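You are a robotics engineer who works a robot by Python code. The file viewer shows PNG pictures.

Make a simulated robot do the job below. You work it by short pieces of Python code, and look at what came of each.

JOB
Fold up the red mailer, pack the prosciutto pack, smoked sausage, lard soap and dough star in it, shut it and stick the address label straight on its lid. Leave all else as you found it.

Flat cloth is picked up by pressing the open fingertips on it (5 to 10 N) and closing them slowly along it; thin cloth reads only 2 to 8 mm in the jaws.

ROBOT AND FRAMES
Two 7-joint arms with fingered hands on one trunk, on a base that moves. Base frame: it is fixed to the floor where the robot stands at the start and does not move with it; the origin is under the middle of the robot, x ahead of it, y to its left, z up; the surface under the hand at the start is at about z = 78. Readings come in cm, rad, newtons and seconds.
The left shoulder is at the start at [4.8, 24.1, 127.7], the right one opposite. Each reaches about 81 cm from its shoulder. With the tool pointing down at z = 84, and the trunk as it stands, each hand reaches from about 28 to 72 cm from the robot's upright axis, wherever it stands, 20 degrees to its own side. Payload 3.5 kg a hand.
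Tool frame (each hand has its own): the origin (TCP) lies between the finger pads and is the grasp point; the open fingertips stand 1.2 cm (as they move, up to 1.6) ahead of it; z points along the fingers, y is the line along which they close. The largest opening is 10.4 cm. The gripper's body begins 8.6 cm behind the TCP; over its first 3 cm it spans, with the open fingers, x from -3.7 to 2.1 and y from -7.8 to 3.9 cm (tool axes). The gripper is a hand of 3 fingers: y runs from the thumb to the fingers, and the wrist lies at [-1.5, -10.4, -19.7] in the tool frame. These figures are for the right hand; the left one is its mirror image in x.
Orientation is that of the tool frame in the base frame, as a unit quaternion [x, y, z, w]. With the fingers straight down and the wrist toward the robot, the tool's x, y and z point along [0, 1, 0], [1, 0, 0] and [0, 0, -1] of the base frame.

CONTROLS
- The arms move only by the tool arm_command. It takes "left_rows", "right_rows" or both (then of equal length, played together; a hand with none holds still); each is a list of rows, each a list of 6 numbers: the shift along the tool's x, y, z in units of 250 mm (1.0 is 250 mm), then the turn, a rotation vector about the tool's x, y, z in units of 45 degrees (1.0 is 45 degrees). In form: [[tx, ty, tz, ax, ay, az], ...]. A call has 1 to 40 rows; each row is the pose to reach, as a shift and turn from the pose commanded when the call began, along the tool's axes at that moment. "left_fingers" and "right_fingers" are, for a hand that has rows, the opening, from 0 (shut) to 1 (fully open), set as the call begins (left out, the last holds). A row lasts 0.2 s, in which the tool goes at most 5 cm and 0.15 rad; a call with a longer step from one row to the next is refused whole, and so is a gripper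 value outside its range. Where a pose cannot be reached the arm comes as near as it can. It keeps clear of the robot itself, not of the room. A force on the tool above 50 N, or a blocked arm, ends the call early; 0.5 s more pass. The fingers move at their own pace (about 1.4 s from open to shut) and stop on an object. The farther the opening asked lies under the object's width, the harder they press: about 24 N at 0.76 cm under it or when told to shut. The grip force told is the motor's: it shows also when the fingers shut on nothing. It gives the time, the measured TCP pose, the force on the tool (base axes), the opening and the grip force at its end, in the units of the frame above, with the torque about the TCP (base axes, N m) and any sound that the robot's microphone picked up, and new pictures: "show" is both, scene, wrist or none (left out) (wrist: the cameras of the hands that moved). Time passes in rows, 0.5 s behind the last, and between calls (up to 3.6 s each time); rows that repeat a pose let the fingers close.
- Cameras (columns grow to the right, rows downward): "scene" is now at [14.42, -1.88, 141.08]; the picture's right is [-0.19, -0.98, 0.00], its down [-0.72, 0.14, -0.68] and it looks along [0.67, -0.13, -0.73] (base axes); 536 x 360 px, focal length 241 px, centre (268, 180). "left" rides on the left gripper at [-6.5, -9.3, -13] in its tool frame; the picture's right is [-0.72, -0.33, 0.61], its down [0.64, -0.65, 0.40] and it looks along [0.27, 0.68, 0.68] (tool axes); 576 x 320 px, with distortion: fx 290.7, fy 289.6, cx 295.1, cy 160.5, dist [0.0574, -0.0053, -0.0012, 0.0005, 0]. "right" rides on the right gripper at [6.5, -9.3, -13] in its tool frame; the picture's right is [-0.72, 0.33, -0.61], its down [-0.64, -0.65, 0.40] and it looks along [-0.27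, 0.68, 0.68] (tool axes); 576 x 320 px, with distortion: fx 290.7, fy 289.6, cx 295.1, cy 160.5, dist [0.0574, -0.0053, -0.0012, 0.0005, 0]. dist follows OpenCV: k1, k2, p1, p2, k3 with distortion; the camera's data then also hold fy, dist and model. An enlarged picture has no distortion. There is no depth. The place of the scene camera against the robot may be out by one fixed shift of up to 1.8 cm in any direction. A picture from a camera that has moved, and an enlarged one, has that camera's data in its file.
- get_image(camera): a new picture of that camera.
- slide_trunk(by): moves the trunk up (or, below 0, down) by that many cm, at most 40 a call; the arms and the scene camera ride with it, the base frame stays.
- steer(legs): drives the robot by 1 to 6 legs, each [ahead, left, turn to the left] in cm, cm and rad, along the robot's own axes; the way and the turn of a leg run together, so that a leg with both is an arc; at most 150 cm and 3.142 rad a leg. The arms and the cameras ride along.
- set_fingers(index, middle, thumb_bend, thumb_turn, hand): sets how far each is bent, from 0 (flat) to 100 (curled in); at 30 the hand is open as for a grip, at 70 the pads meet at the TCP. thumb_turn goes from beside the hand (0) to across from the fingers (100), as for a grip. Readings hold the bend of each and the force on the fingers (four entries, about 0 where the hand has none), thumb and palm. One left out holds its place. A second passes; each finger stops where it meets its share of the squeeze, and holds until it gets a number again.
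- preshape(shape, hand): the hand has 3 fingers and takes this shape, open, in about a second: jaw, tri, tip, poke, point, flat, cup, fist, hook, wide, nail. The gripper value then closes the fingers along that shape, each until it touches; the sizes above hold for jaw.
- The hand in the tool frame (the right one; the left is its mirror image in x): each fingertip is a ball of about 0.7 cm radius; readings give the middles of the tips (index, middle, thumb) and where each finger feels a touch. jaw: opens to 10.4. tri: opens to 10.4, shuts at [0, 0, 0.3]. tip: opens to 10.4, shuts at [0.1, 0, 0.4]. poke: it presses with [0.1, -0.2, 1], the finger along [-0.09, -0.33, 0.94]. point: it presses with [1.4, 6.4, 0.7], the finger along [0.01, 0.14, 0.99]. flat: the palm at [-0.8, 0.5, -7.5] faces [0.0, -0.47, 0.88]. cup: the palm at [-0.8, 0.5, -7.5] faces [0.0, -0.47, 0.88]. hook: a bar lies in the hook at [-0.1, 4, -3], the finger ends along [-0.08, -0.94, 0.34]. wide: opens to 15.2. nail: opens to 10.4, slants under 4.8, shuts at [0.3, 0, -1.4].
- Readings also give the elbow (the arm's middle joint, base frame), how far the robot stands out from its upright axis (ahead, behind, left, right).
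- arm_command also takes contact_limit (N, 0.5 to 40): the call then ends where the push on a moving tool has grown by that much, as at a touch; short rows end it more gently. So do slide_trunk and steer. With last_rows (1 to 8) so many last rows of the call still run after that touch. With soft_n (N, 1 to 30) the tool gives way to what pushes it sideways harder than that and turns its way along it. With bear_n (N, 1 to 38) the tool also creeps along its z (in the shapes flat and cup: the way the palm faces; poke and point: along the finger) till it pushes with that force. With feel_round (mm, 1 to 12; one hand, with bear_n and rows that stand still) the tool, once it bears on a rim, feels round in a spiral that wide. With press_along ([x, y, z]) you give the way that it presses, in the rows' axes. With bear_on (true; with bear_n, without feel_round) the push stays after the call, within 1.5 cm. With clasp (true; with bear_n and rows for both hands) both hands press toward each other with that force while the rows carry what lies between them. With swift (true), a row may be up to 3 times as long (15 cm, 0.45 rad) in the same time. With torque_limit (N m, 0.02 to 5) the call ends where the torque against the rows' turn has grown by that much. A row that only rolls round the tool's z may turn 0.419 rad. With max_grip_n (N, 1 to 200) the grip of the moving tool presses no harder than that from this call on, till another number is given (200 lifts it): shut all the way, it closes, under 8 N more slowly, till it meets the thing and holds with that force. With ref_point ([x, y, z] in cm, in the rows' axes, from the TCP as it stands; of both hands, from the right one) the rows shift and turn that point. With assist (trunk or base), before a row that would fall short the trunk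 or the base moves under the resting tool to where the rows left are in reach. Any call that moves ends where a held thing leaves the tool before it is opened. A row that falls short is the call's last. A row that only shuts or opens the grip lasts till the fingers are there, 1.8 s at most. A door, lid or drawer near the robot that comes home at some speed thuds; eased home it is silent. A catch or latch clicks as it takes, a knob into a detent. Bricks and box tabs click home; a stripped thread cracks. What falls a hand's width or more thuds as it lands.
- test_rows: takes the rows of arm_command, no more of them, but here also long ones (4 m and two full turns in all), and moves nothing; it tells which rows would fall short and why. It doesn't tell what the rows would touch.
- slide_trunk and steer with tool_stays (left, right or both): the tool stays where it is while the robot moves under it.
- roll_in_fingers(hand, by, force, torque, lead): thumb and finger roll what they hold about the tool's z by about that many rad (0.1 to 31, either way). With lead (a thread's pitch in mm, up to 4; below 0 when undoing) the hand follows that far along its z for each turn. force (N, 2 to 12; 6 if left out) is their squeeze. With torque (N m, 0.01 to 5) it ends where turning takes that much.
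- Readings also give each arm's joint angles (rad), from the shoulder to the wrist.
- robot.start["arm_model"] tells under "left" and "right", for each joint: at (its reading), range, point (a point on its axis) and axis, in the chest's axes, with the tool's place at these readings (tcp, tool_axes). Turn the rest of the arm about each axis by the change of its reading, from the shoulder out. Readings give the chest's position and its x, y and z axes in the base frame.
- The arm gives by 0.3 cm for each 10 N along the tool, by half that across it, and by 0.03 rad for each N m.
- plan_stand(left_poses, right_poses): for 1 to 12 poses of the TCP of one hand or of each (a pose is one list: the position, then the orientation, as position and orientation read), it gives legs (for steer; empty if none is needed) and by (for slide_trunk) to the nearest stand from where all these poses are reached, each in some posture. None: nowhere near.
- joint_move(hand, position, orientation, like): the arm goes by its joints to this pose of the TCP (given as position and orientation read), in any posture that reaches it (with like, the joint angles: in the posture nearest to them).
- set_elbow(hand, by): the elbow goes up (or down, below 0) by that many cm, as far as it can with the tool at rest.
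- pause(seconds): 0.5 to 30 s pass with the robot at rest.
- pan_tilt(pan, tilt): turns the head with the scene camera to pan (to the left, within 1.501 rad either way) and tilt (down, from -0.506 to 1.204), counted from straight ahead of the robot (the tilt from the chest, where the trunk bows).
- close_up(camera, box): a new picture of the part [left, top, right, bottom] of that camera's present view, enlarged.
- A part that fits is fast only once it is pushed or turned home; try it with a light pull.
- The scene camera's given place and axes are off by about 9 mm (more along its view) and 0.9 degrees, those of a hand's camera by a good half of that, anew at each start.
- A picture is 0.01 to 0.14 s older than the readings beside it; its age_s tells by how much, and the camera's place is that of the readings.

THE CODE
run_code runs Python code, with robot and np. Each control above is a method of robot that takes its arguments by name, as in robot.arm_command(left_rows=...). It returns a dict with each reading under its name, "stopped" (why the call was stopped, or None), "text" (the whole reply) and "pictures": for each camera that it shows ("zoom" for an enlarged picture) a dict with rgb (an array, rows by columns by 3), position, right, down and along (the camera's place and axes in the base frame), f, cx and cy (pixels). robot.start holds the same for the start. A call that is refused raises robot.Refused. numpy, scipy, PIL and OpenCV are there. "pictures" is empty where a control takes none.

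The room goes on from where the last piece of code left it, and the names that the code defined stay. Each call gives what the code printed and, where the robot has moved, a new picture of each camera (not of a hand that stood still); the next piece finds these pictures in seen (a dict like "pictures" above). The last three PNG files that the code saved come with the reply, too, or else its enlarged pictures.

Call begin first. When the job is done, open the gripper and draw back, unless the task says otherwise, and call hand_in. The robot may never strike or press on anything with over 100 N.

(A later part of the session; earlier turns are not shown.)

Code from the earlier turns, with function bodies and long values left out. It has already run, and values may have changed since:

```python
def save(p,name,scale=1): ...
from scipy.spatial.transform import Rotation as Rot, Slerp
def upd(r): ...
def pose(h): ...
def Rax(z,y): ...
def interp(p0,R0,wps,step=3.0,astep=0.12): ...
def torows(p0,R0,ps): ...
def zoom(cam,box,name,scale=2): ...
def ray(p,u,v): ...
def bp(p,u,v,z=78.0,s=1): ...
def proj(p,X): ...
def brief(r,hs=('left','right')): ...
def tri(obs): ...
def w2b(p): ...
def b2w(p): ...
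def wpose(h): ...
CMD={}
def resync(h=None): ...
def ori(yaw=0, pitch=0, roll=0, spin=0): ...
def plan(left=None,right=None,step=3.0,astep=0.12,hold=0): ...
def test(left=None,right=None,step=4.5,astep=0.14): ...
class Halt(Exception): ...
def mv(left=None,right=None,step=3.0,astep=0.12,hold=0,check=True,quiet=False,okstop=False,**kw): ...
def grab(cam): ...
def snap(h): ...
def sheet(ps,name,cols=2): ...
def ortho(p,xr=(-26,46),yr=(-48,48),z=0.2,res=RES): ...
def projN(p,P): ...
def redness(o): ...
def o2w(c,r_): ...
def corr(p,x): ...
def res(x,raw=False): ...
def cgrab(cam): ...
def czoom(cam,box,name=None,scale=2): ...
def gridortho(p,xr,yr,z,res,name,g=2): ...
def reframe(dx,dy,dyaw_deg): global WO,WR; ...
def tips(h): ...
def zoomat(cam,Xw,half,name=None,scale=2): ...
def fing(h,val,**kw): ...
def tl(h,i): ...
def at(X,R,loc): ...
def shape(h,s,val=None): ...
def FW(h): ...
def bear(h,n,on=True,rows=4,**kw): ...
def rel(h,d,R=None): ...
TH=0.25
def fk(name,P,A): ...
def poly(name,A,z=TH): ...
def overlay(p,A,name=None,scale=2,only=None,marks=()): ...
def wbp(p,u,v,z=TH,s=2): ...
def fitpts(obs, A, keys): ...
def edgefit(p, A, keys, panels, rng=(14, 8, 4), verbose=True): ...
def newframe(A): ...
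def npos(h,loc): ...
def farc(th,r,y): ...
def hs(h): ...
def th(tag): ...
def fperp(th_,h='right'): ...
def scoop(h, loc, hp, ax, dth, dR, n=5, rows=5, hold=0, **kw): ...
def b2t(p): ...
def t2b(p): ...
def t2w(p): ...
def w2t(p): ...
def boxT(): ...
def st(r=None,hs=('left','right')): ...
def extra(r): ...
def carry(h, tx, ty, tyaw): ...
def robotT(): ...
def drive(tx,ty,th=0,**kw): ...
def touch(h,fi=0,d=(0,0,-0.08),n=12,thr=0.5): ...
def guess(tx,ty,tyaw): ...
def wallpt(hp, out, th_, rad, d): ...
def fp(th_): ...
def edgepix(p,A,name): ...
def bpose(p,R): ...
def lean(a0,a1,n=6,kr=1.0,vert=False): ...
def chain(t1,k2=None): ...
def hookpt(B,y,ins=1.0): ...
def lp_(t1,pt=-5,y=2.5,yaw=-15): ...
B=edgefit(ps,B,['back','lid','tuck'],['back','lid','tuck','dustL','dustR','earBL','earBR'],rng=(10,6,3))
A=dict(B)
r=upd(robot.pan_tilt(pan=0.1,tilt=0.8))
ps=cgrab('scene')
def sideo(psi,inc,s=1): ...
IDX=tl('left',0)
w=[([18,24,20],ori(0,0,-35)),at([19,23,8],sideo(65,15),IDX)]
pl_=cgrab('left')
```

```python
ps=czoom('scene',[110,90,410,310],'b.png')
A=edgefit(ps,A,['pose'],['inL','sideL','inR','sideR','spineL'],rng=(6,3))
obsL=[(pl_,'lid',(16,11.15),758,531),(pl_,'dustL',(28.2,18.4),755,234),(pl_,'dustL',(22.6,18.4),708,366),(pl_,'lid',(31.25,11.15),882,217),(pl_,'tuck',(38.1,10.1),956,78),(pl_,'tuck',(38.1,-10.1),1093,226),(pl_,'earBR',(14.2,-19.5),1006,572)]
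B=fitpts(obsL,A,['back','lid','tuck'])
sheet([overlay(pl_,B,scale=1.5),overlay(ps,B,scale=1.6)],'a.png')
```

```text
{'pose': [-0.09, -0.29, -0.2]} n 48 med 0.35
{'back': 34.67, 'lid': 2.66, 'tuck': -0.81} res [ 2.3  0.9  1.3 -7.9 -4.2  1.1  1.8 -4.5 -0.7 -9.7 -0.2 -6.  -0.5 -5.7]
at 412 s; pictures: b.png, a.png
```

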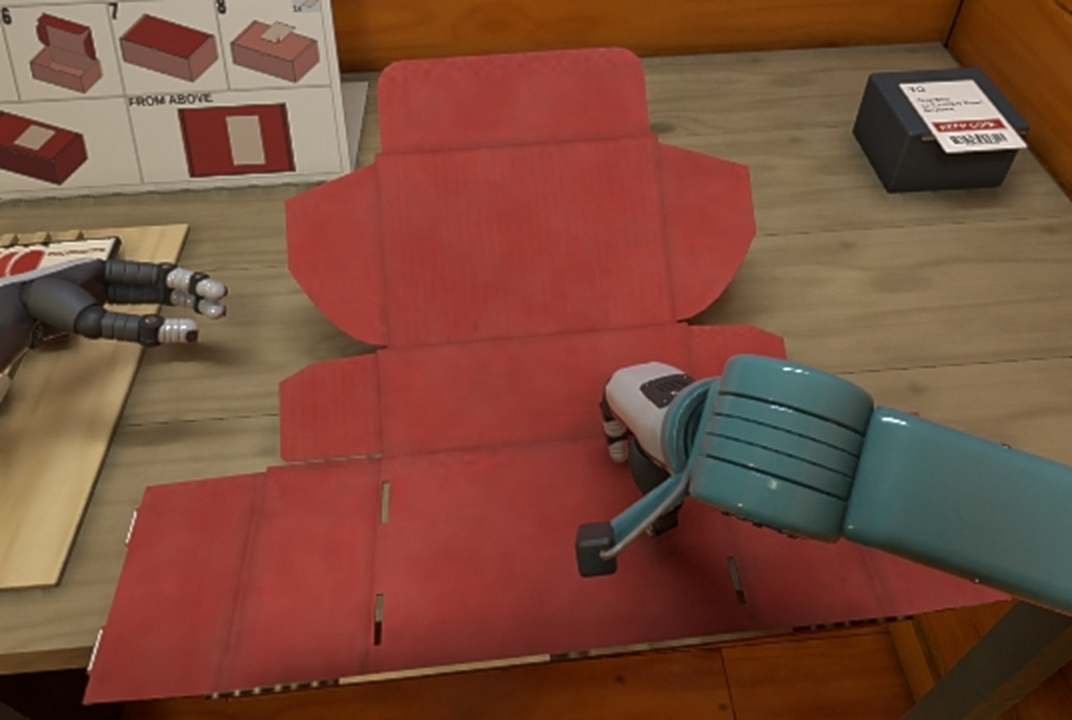

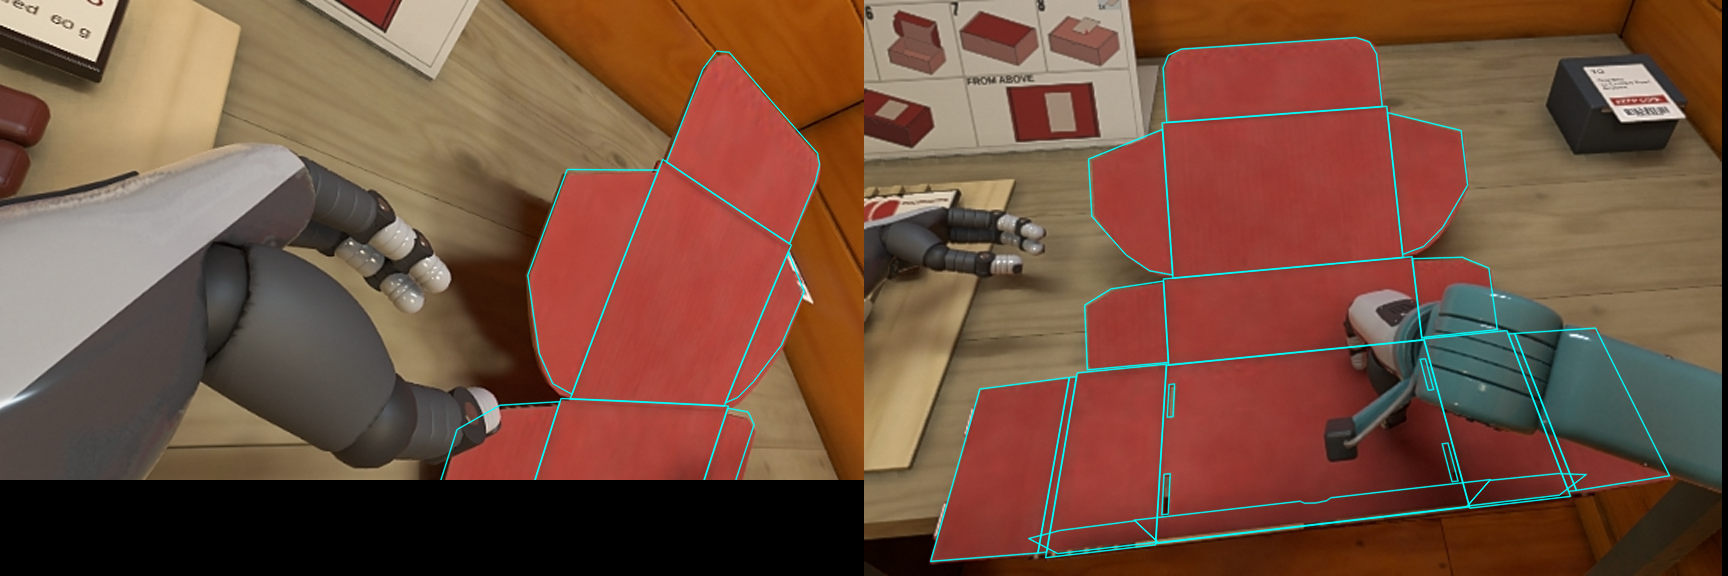

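```python
A=newframe(B); A['front']=66; resync('left')
def ch2(t1,t2): B=dict(A); B.update(back=t1,lid=t2,tuck=0); return B
def pushL(t1,t2,y=13.2,off=0.98,s=4.5): 
    X=fk('lid',[(16+s,y,TH-off)],ch2(t1,t2))[0]; return at(X,sideo(np.interp(t1+t2,[37,90,135],[55,88,112]),15),IDX)
w=[pushL(35,2.5,21,1.7),pushL(35,2.5,13.2,1.7)]
r=mv(left=w,step=1.2); print(tips('left'))
w=[pushL(t,np.interp(t,[35,70],[3,11])) for t in np.linspace(35,86,11)]
r=mv(left=w,step=1.0,hold=2); print(tips('left'),r.get('left_touch'))
pl_=cgrab('left'); ps=cgrab('scene'); sheet([overlay(pl_,ch2(86,11),scale=1.5),overlay(ps,ch2(86,11),scale=1.5)],'a.png')
```

```text
t 414.9 stopped: None
  l [16.3  13.66  7.61] dp [-0.07 -0.12  0.1 ] da 0.4 F [ 0.1 -0.2  0.1] w 4.53 ff [0.1, 0.1, 0.0, 0.0, 0.0, 0.0] elbT [-13.  45.  10.]
[[19.05 13.09  6.39]
 [18.08 13.59  4.91]
 [13.69 13.26  9.21]]
t 420.0 stopped: None
  l [ 5.82 13.76 12.27] dp [-0.08 -0.01  0.05] da 0.3 F [ 3.8  2.9 -1.1] w 4.61 ff [3.1, 0.9, 0.0, 0.0, 0.0, 0.0] elbT [-27.  44.   7.]
[[ 8.76 13.2  12.9 ]
 [ 8.85 13.7  11.13]
 [ 2.77 13.35 12.04]] [[-0.53, 2.51, 0.47], [1.05, 2.39, 0.48], None]
at 420 s; pictures: scene, left, a.png
```

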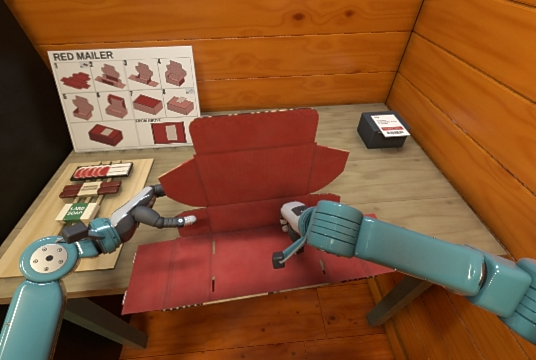

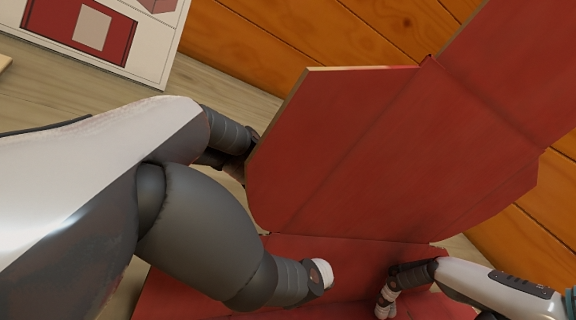

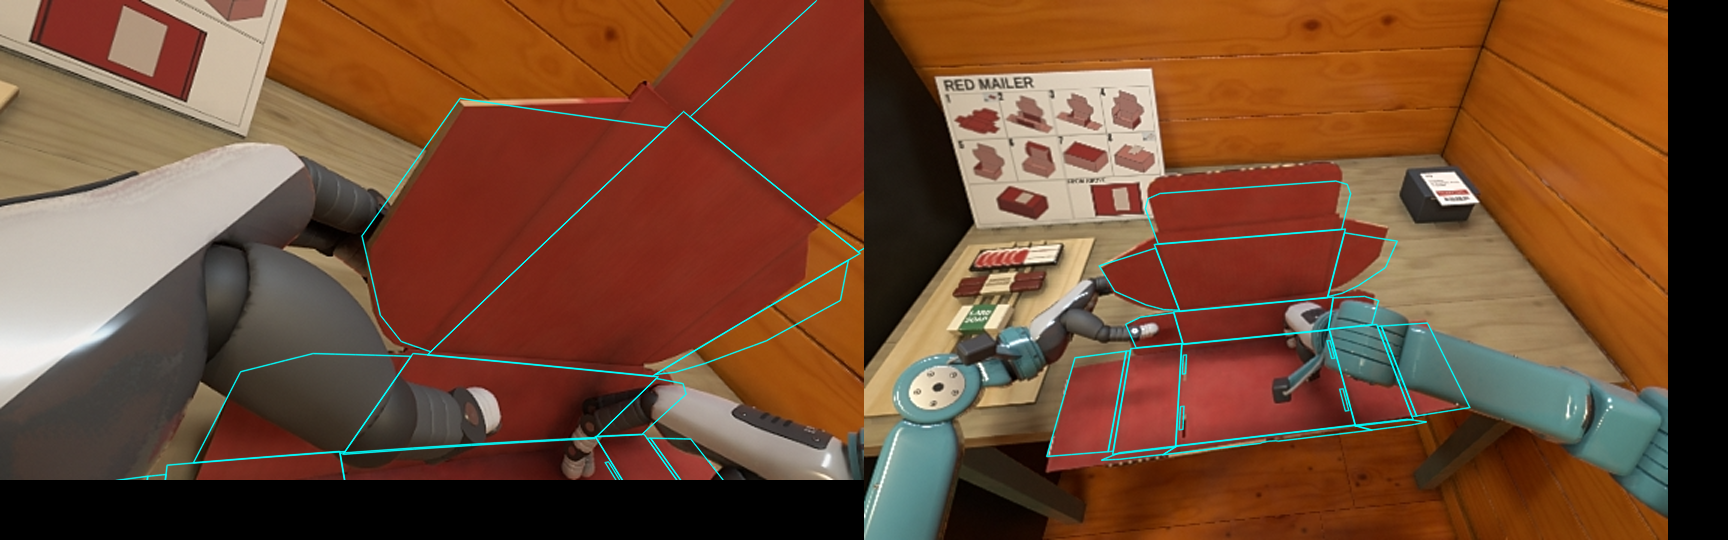

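```python
r=upd(robot.set_elbow(hand='left',by=10)); resync('left'); st(r,('left',))
p,R=CMD['left']
r=mv(left=[(p+[0,-1.3,-0.6],None)],step=0.5); 
p,R=CMD['left']
r=mv(left=[(p+R.apply([0,2.3,0]),None)],step=0.6,hold=5,left_fingers=0.0,max_grip_n=16); print(tips('left'),r.get('left_touch'))
resync('left'); p,R=CMD['left']
r=bear('left',8,rows=6,press_along=[float(v) for v in R.inv().apply([0,0,-1])])
resync('right')
r=mv(right=[rel('right',[0,0,3]),([1,-9,11],None),([-2,-26,13],ori(10,0))],step=2.5); st(r,('left',))
ps=czoom('scene',[110,90,410,310]); B=edgefit(ps,ch2(84,8),['pose'],['inL','sideL','inR','sideR','spineL','spineR'],rng=(16,8,3))
pl_=cgrab('left'); sheet([overlay(pl_,B,scale=1.5),overlay(ps,B,scale=1.6)],'a.png')
```

```text
t 421.5 stopped: None
  l [ 5.81 13.71 12.23] dp [0. 0. 0.] da 0.0 F [ 3.4  1.2 -2.4] w 4.68 ff [3.2, 0.3, 0.1, 0.1, 0.1, 0.1] elbT [-23.  58.  17.]
t 422.6 stopped: None
  l [ 5.95 12.5  11.77] dp [0.14 0.1  0.14] da 0.3 F [3.9 4.8 0.9] w 4.66 ff [4.0, 1.7, 0.1, 0.1, 0.0, 0.0] elbT [-23.  58.  16.]
t 425.0 stopped: None
  l [ 8.1  12.37 11.75] dp [-0.02 -0.04  0.05] da 0.4 F [ 0.6 -0.6 -0.1] w 2.62 ff [0.8, 0.0, 0.0, 0.0, 0.1, 0.0] elbT [-21.  57.  16.]
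[[11.38 11.79 12.39]
 [11.28 12.22 10.68]
 [ 7.31 12.11 11.69]] [[-1.21, 2.51, -6.62], None, None]
t 426.9 stopped: None
  l [ 8.29 12.48 10.99] dp [0.03 0.04 0.24] da 0.6 F [2.3 2.7 8.1] w 1.45 ff [7.7, 2.1, 0.0, 0.0, 8.1, 0.0] elbT [-21.  56.  15.]
t 430.4 stopped: None
  r [ -2.34 -26.02  12.37] dp [-0.34 -0.02 -0.63] da 0.5 F [1.  0.2 0.2] w 4.61 ff [0.0, 0.0, 0.0, 0.0, 0.0, 0.1] elbT [-26. -40.  27.]
t 430.4 stopped: None
  l [ 8.25 12.37  9.37] dp [-0.01 -0.07 -1.38] da 0.3 F [1.2 0.4 3.3] w 1.34 ff [11.7, 0.1, 0.0, 0.1, 12.2, 0.0] elbT [-22.  56.  14.]
{'pose': [-2.91, -2.08, 8.28]} n 68 med 0.29
at 430 s; pictures: scene, right, left, a.png
```

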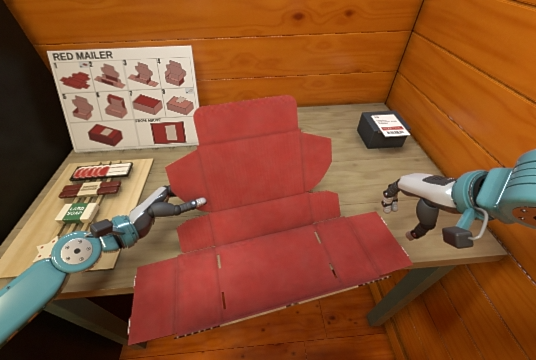

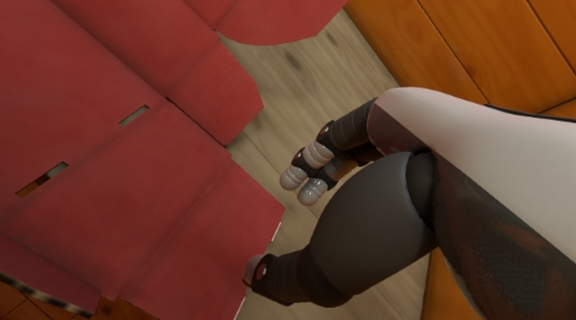

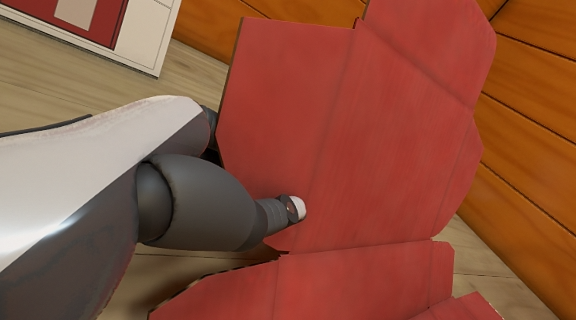

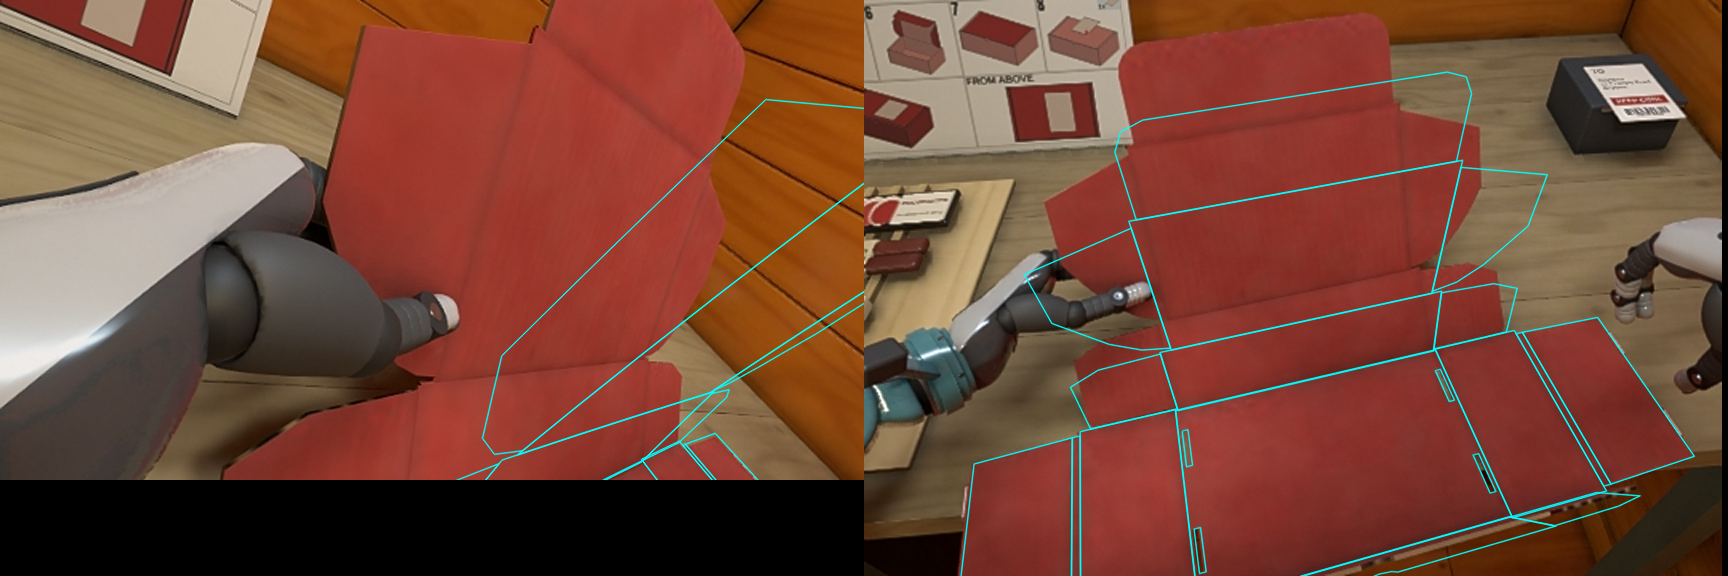

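```python
r=upd(robot.set_elbow(hand='right',by=-8)); resync(); st(r)
A=newframe(B); A.update(back=55,lid=10); print(boxT())
resync(); r=mv(left=[rel('left',[0,0,0.5])],step=0.3,hold=2)
r=mv(left=[carry('left',5,8.5,6)],step=0.8)
ps=czoom('scene',[110,70,410,290]); B=edgefit(ps,{**A,**guess(5,8.5,6)},['pose'],['inL','sideL','inR','sideR','spineL','spineR'],rng=(20,10,4))
_=overlay(ps,B,'a.png')
```

```text
t 431.6 stopped: None
  l [ 8.28 12.31  9.34] dp [0. 0. 0.] da 0.0 F [1.1 1.1 3.5] w 1.28 ff [11.4, 0.1, 0.0, 0.0, 11.8, 0.0] elbT [-22.  56.  14.]
  r [ -2.35 -26.02  12.35] dp [0. 0. 0.] da 0.0 F [-0.7  0.7 -0.7] w 4.61 ff [0.0, 0.1, 0.1, 0.0, 0.0, 0.0] elbT [-26. -36.  20.]
(array([2.13, 7.36]), 9.6)
t 432.4 stopped: None
  l [12.99 12.65  9.62] dp [-0.15  0.03 -0.22] da 0.4 F [ 0.4 -1.3  0.7] w 1.26 ff [11.1, 0.0, 0.1, 0.1, 11.9, 0.1] elbT [-22.  56.  15.]
t 433.8 stopped: None
  l [16.81 12.31  9.73] dp [-0.11 -0.12 -0.11] da 0.4 F [-0.1  0.4  1.7] w 1.26 ff [12.0, 0.0, 0.0, 0.0, 13.1, 0.0] elbT [-19.  54.  13.]
{'pose': [2.93, 1.04, -5.13]} n 84 med 0.59
at 434 s; pictures: scene, left, a.png
```

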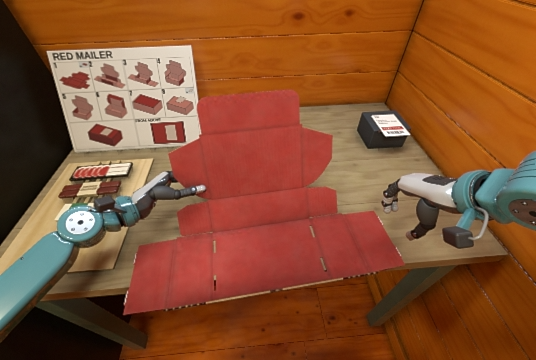

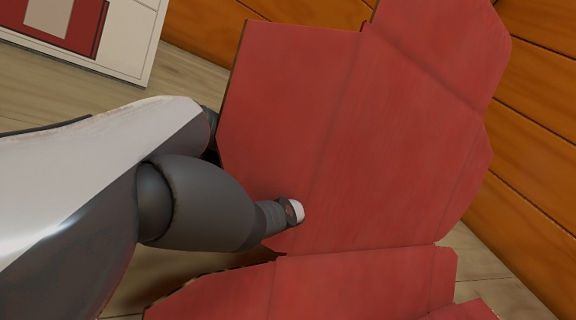

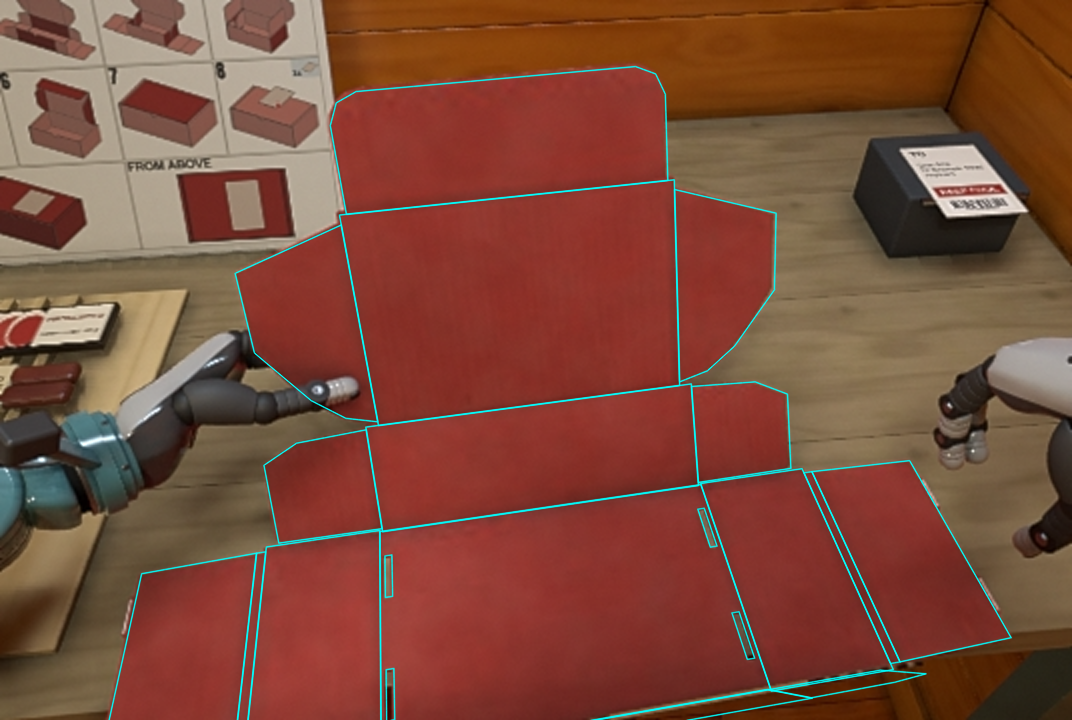

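```python
A=newframe(B); print(boxT()); resync('left')
r=mv(left=[carry('left',10.5,9.5,0.5)],step=0.8)
r=fing('left',0.6); r=upd(robot.pause(seconds=1)); st(r,('left',))
resync('left'); p,R=CMD['left']
r=mv(left=[(p+R.apply([0,-0.8,-9]),None)],step=1.5)
ps=czoom('scene',[110,70,410,290]); B=edgefit(ps,{**A,**guess(10.5,9.5,0)},['pose'],['inL','sideL','inR','sideR','spineL','spineR'],rng=(20,10,4))
A=newframe(B); print(boxT()); pl_=cgrab('left')
sheet([overlay(pl_,A,scale=1.5),overlay(ps,A,scale=1.6)],'a.png')
```

```text
(array([4.85, 8.87]), 4.46)
t 435.9 stopped: None
  l [19.27 11.91  9.73] dp [-0.07  0.16  0.  ] da 0.2 F [-0.8  0.   0.1] w 1.28 ff [11.0, 0.2, 0.0, 0.0, 12.4, 0.0] elbT [-12.  50.  13.]
t 442.3 stopped: None
  l [19.34 11.96  9.71] dp [ 0.01  0.22 -0.02] da 0.1 F [ 0.1 -0.5  0.2] w 6.74 ff [0.3, 0.0, 0.0, 0.0, 0.0, 0.0] elbT [-12.  50.  13.]
t 444.2 stopped: None
  l [19.9  20.56 12.14] dp [-0.2 -0.1  0.1] da 0.0 F [ 0.6 -0.2 -0.7] w 6.21 ff [0.0, 0.0, 0.0, 0.0, 0.1, 0.0] elbT [-13.  53.  15.]
{'pose': [5.02, 0.78, -5.05]} n 117 med 0.64
(array([ 9.78, 10.04]), -0.58)
at 444 s; pictures: scene, left, a.png
```

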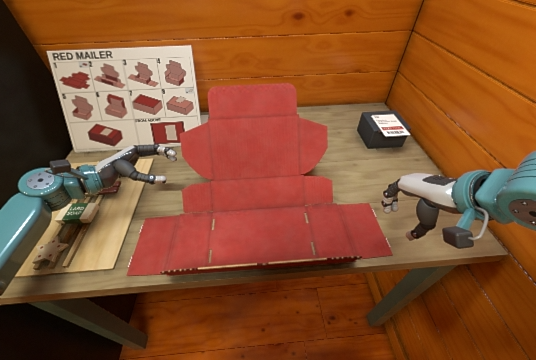

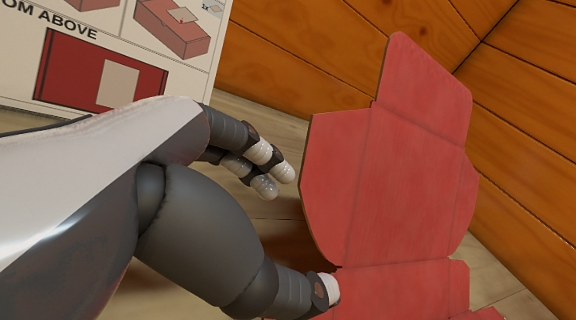

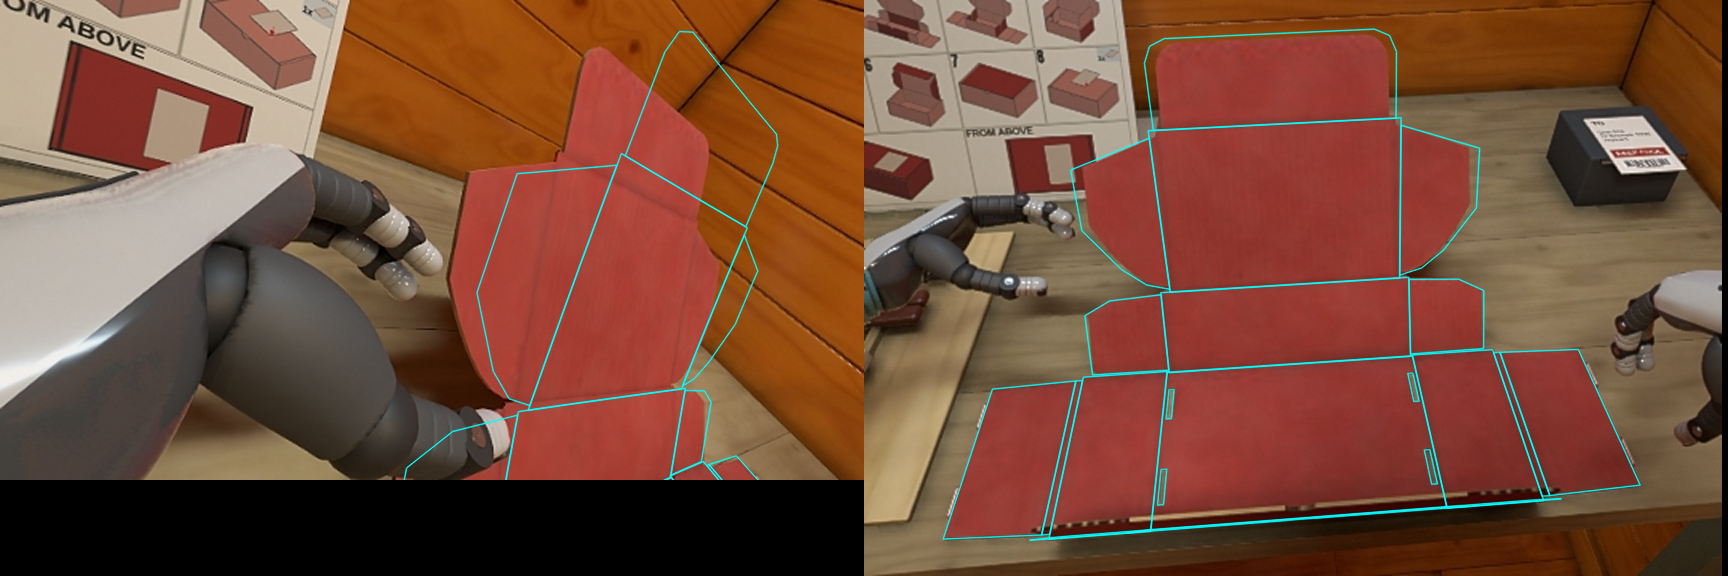

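```python
k=2/1.5
B=fitpts([(pl_,'tuck',(38.1,10.1),592*k,48*k),(pl_,'lid',(31.25,11.15),558*k,150*k),(pl_,'dustL',(28.2,18.4),469*k,172*k),(pl_,'lid',(16,11.15),520*k,404*k)],A,['back','lid']); A=B; A['front']=72
resync()
mv(left=[rel('left',[-2,2,10]),([12,22,30],ori(-25,30))])
drive(-40,17,0,tool_stays='both')
shape('left','hook'); r=upd(robot.pause(seconds=1)); hs('left'); HK=tl('left',0)
r=fing('right',1.0)
ps=czoom('scene',[110,70,440,290]); B=edgefit(ps,A,['pose'],['inL','sideL','inR','sideR','spineL','spineR'],rng=(8,4)); A=newframe(B)
mv(right=[([0,-26,8],ori(12,0))]); mv(right=[([0,-26,2.2],None)],step=2)
r=bear('right',25,rows=8); print(tips('right'))
def hk(t1,t2,y,pt,yaw=-20,ins=1.1): return at(hookpt(chain(t1,t2),y,ins),ori(yaw,pt),HK)
t0=A['back']; print(test(left=[([20,10,34],ori(-20,30)),hk(t0-3,A['lid'],4,30,ins=-3),hk(t0-3,A['lid'],4,30),hk(75,20,0,30)]))
```

```text
{'back': 50.15, 'lid': 3.22} res [-1.9  1.3  4.6  4.  -1.2 -1.5 -1.6  2.4]
t 448.5 stopped: None
  l [12.06 21.91 29.93] dp [ 0.06 -0.09 -0.07] da 0.3 F [-0.6 -0.5 -0.6] w 6.16 ff [0.1, 0.1, 0.0, 0.1, 0.0, 0.0] elbT [-11.  60.  29.]
t 451.8 stopped: None
  l [12.22 21.87 29.88] dp [0. 0. 0.] da 0.0 F [0.2 0.5 0.2] w 6.16 ff [0.1, 0.0, 0.1, 0.0, 0.0, 0.0] elbT [-9. 59. 25.]
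  r [ -6.27 -26.75  12.34] dp [0. 0. 0.] da 0.0 F [-0.  -0.3 -0.4] w 4.61 ff [0.0, 0.0, 0.0, 0.1, 0.0, 0.0] elbT [-29. -36.  28.]
robot (array([-39.74,  16.83]), np.float64(-0.04036401316583211))
hook [59.0, 53.0, 77.0, 13.0] [[-0.89, 3.28, -1.6], [0.98, 3.66, -1.09], [-4.89, 4.83, -4.14]] 4.0 [0.1, 0.0, 0.1, 0.0, 0.0, 0.0]
{'pose': [0.05, -0.21, 0.07]} n 93 med 0.44
t 461.8 stopped: None
  r [  0.09 -25.94   7.96] dp [ 0.09  0.06 -0.04] da 0.5 F [-0.3 -1.1  0.3] w 9.64 ff [0.1, 0.1, 0.0, 0.0, 0.0, 0.0] elbT [-24. -33.  22.]
t 463.0 stopped: None
  r [ -0.05 -26.01   2.12] dp [-0.05 -0.01 -0.08] da 0.5 F [0.  0.5 0.1] w 9.64 ff [0.1, 0.0, 0.0, 0.0, 0.1, 0.1] elbT [-25. -32.  20.]
t 465.4 stopped: None
  r [  0.2  -26.     1.27] dp [-0.14 -0.05  0.81] da 2.1 F [-9.5 -3.3 27.1] w 9.51 ff [0.0, 18.6, 0.0, 0.0, 8.8, 0.1] elbT [-26. -32.  20.]
[[  5.66 -24.28   1.14]
 [  6.15 -25.89   1.07]
 [ -5.68 -27.26   0.96]]
every row is in reach
at 466 s; pictures: scene, right, left, 585_zoom.png
```

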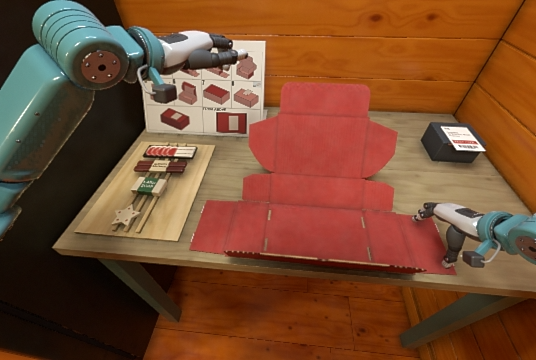

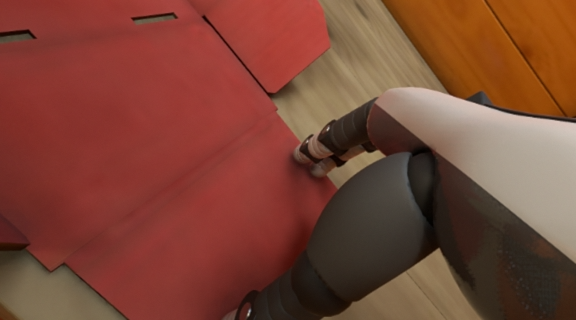

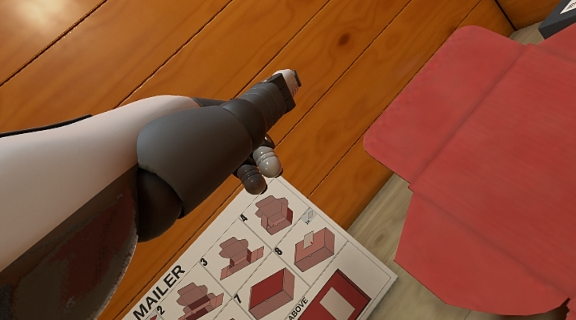

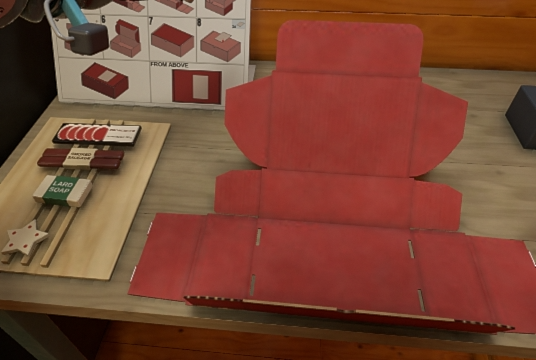

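```python
def relax(h,n):
    F=FW(h); resync(h); r=mv(**{h:[rel(h,[0.017*F[0],0.017*F[1],0])]},hold=4,check=False,bear_n=n,bear_on=True); return r
r=relax('right',25)
resync('left'); t2=A['lid']
mv(left=[([20,10,34],ori(-20,28)),at([30.5,4,30],ori(-20,28),HK),hk(t0-0.8,t2,4,28,ins=-2)],step=2.5)
r=mv(left=[hk(t0-0.8,t2,4,28,ins=1.1)],step=0.8); print(tips('left')[0])
w=[hk(t,np.interp(t,[t0,t0+32],[t2,24]),np.interp(t,[t0,90],[4,0]),28) for t in np.linspace(t0,75,7)]
r=mv(left=w,step=1.5,hold=2); print(tips('left')[0],r.get('left_touch'))
ps=cgrab('scene'); sheet([overlay(cgrab('right'),chain(75,20),scale=1.5),overlay(ps,chain(75,20),scale=1.5)],'a.png')
```

```text
t 469.1 stopped: None
  r [  0.1  -25.95   1.18] dp [ 0.   -0.01  0.77] da 0.4 F [ 0.2 -0.4 25.5] w 9.46 ff [0.1, 14.0, 0.0, 0.0, 10.9, 0.0] elbT [-26. -32.  20.]
t 473.2 stopped: None
  l [27.29  5.46 22.51] dp [ 0.17 -0.11 -0.02] da 0.1 F [ 0.2 -0.3 -0.8] w 4.0 ff [0.0, 0.1, 0.1, 0.0, 0.0, 0.0] elbT [-2. 39. 29.]
t 474.6 stopped: None
  l [25.4   5.5  19.87] dp [ 0.13 -0.07 -0.17] da 0.1 F [-0.  -0.9  0.2] w 4.0 ff [0.0, 0.1, 0.0, 0.0, 0.1, 0.0] elbT [-2. 41. 27.]
[27.11  3.93 22.82]
t 479.4 stopped: None
  l [ 7.09  2.96 26.58] dp [ 0.06 -0.12 -0.11] da 0.2 F [ 1.1 -0.4  1. ] w 3.98 ff [0.4, 0.0, 0.0, 0.1, 0.1, 0.0] elbT [-3. 44. 24.]
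[ 8.82  1.47 29.6 ] [[-0.98, 2.74, -1.93], None, None]
at 480 s; pictures: scene, left, a.png
```

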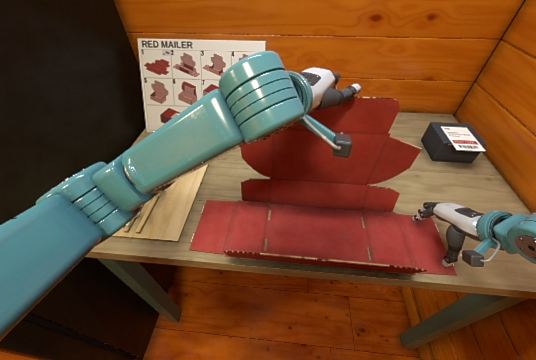

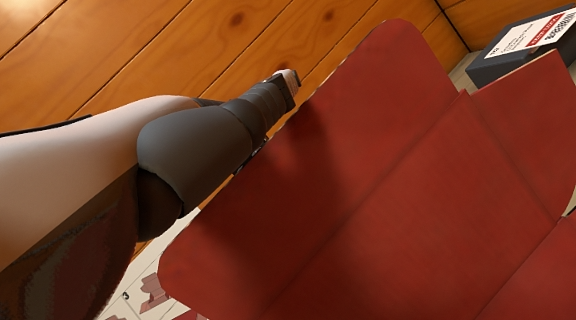

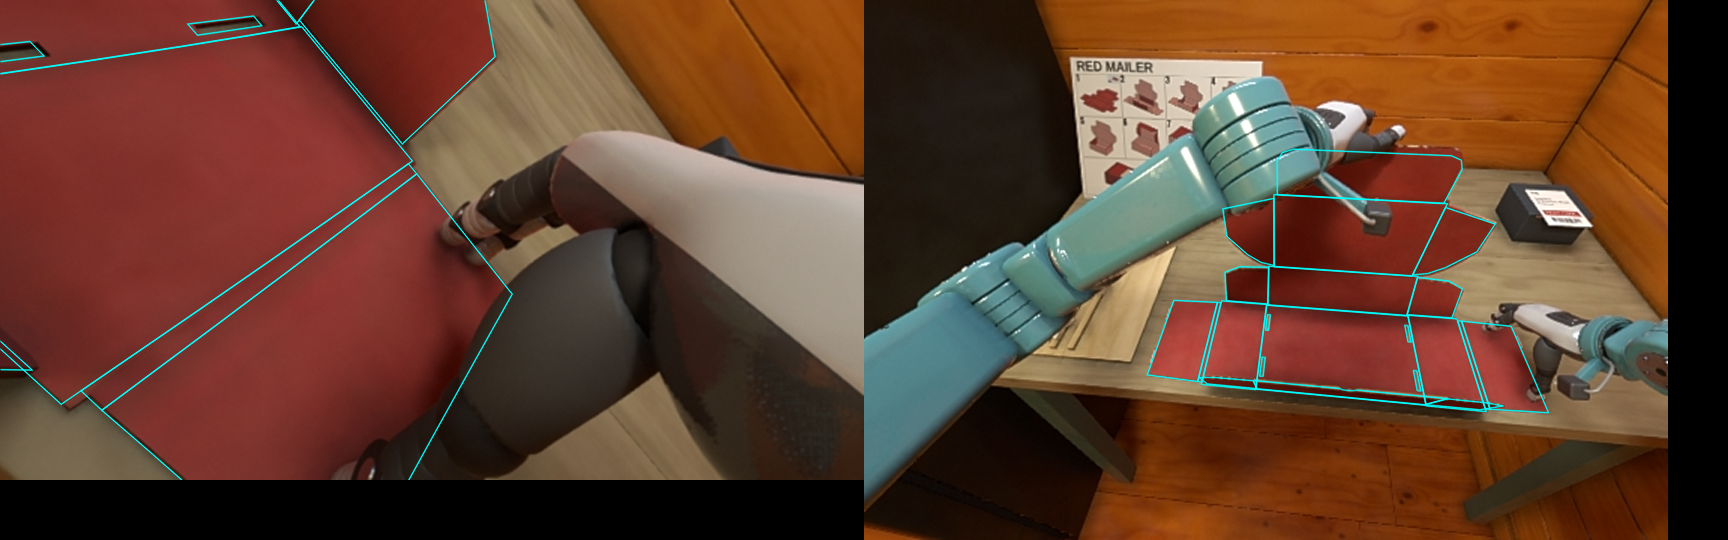

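```python
drive(-53,15,0,tool_stays='both')
def hk2(t): return hk(t,np.interp(t,[75,90],[20,24]),np.interp(t,[75,110],[1.4,-4]),np.interp(t,[75,100,126],[28,15,0]),-15,np.interp(t,[75,100,126],[1.1,1.5,2.0]))
print(test(left=[hk2(t) for t in np.linspace(75,126,12)]))
r=mv(left=[hk2(t) for t in np.linspace(78,105,7)],step=1.5,hold=2); print(tips('left')[0],r.get('left_touch')); st(r,('right',))
ps=cgrab('scene'); sheet([overlay(cgrab('right'),chain(105,24),scale=1.5),overlay(ps,chain(105,24),scale=1.5)],'a.png')
```

```text
t 485.1 stopped: None
  l [ 7.1   3.01 26.65] dp [0. 0. 0.] da 0.0 F [ 0.5 -0.4 -0.1] w 4.01 ff [0.5, 0.1, 0.1, 0.0, 0.0, 0.0] elbT [-15.  41.  28.]
  r [  0.28 -26.25   1.22] dp [0. 0. 0.] da 0.0 F [-4.   0.9 24.6] w 9.32 ff [0.0, 14.8, 0.0, 0.0, 9.7, 0.1] elbT [-28. -27.  18.]
robot (array([-53.22,  15.05]), np.float64(0.1315233253734134))
every row is in reach
t 488.8 stopped: None
  l [-9.73 -1.72 22.38] dp [ 0.09 -0.1  -0.04] da 0.1 F [ 1.  -0.3 -0.6] w 4.01 ff [0.5, 0.1, 0.1, 0.0, 0.0, 0.0] elbT [-16.  38.  27.]
[-7.15 -3.29 24.68] [[-1.18, 3.0, -0.93], None, None]
t 488.8 stopped: None
  r [  0.31 -26.22   1.22] dp [0.03 0.03 0.  ] da 0.2 F [-3.2  0.2 24.5] w 9.31 ff [0.0, 14.6, 0.0, 0.0, 9.9, 0.1] elbT [-27. -26.  18.]
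at 489 s; pictures: scene, left, a.png
```

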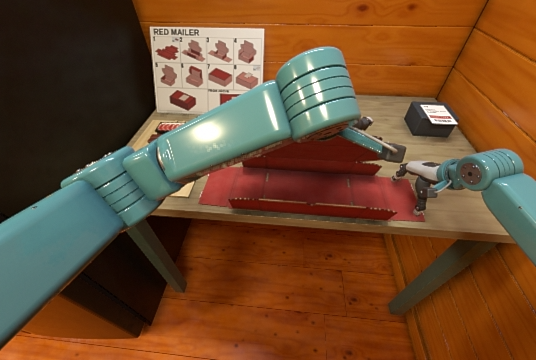

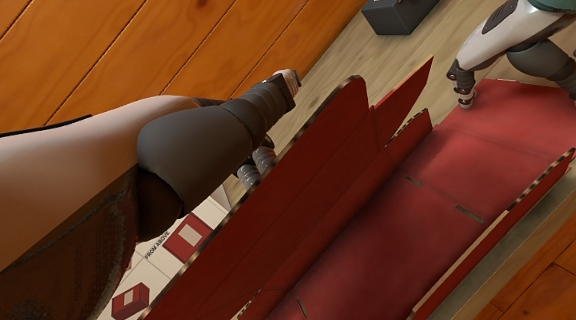

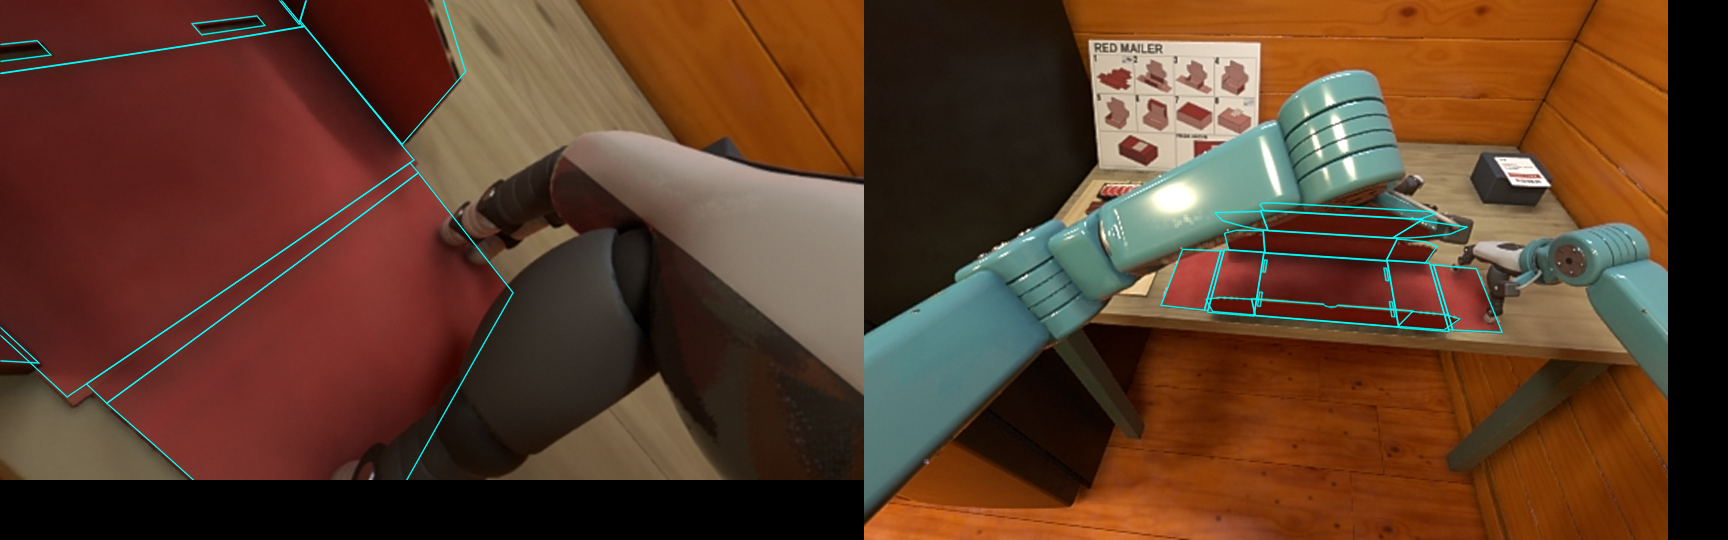

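```python
r=mv(left=[hk2(t) for t in np.linspace(107,115,4)],step=1.5,hold=2); print(tips('left')[0],r.get('left_touch'))
pr1=cgrab('right'); im1=overlay(pr1,chain(122,14),scale=1.5)
def hk3(t): return hk(t,np.interp(t,[85,115],[3,24]),np.interp(t,[75,110],[-2,-4]),np.interp(t,[75,100,126],[22,15,0]),-15,np.interp(t,[75,100,126],[1.1,1.5,2.0]))
r=mv(left=[hk3(t) for t in np.linspace(112,85,8)],step=2,hold=2); print(tips('left')[0],r.get('left_touch'))
pr2=cgrab('right'); sheet([im1,overlay(pr2,chain(88,3),scale=1.5),overlay(cgrab('left'),chain(88,3),scale=1.5),overlay(cgrab('scene'),chain(88,3),scale=1.5)],'a.png')
```

```text
t 492.4 stopped: None
  l [-13.87  -2.36  19.64] dp [ 0.02 -0.01  0.04] da 0.3 F [0.1 0.1 0.1] w 3.99 ff [0.5, 0.0, 0.0, 0.0, 0.0, 0.0] elbT [-15.  39.  29.]
[-11.1   -3.94  21.66] [[-1.22, 2.92, -0.91], None, None]
t 496.9 stopped: None
  l [ 7.92 -1.09 27.06] dp [-0.03 -0.04 -0.03] da 0.2 F [ 0.  -0.6 -0.7] w 3.99 ff [0.0, 0.0, 0.1, 0.0, 0.0, 0.1] elbT [-14.  36.  35.]
[10.17 -2.55 29.7 ] None
at 497 s; pictures: scene, left, a.png
```

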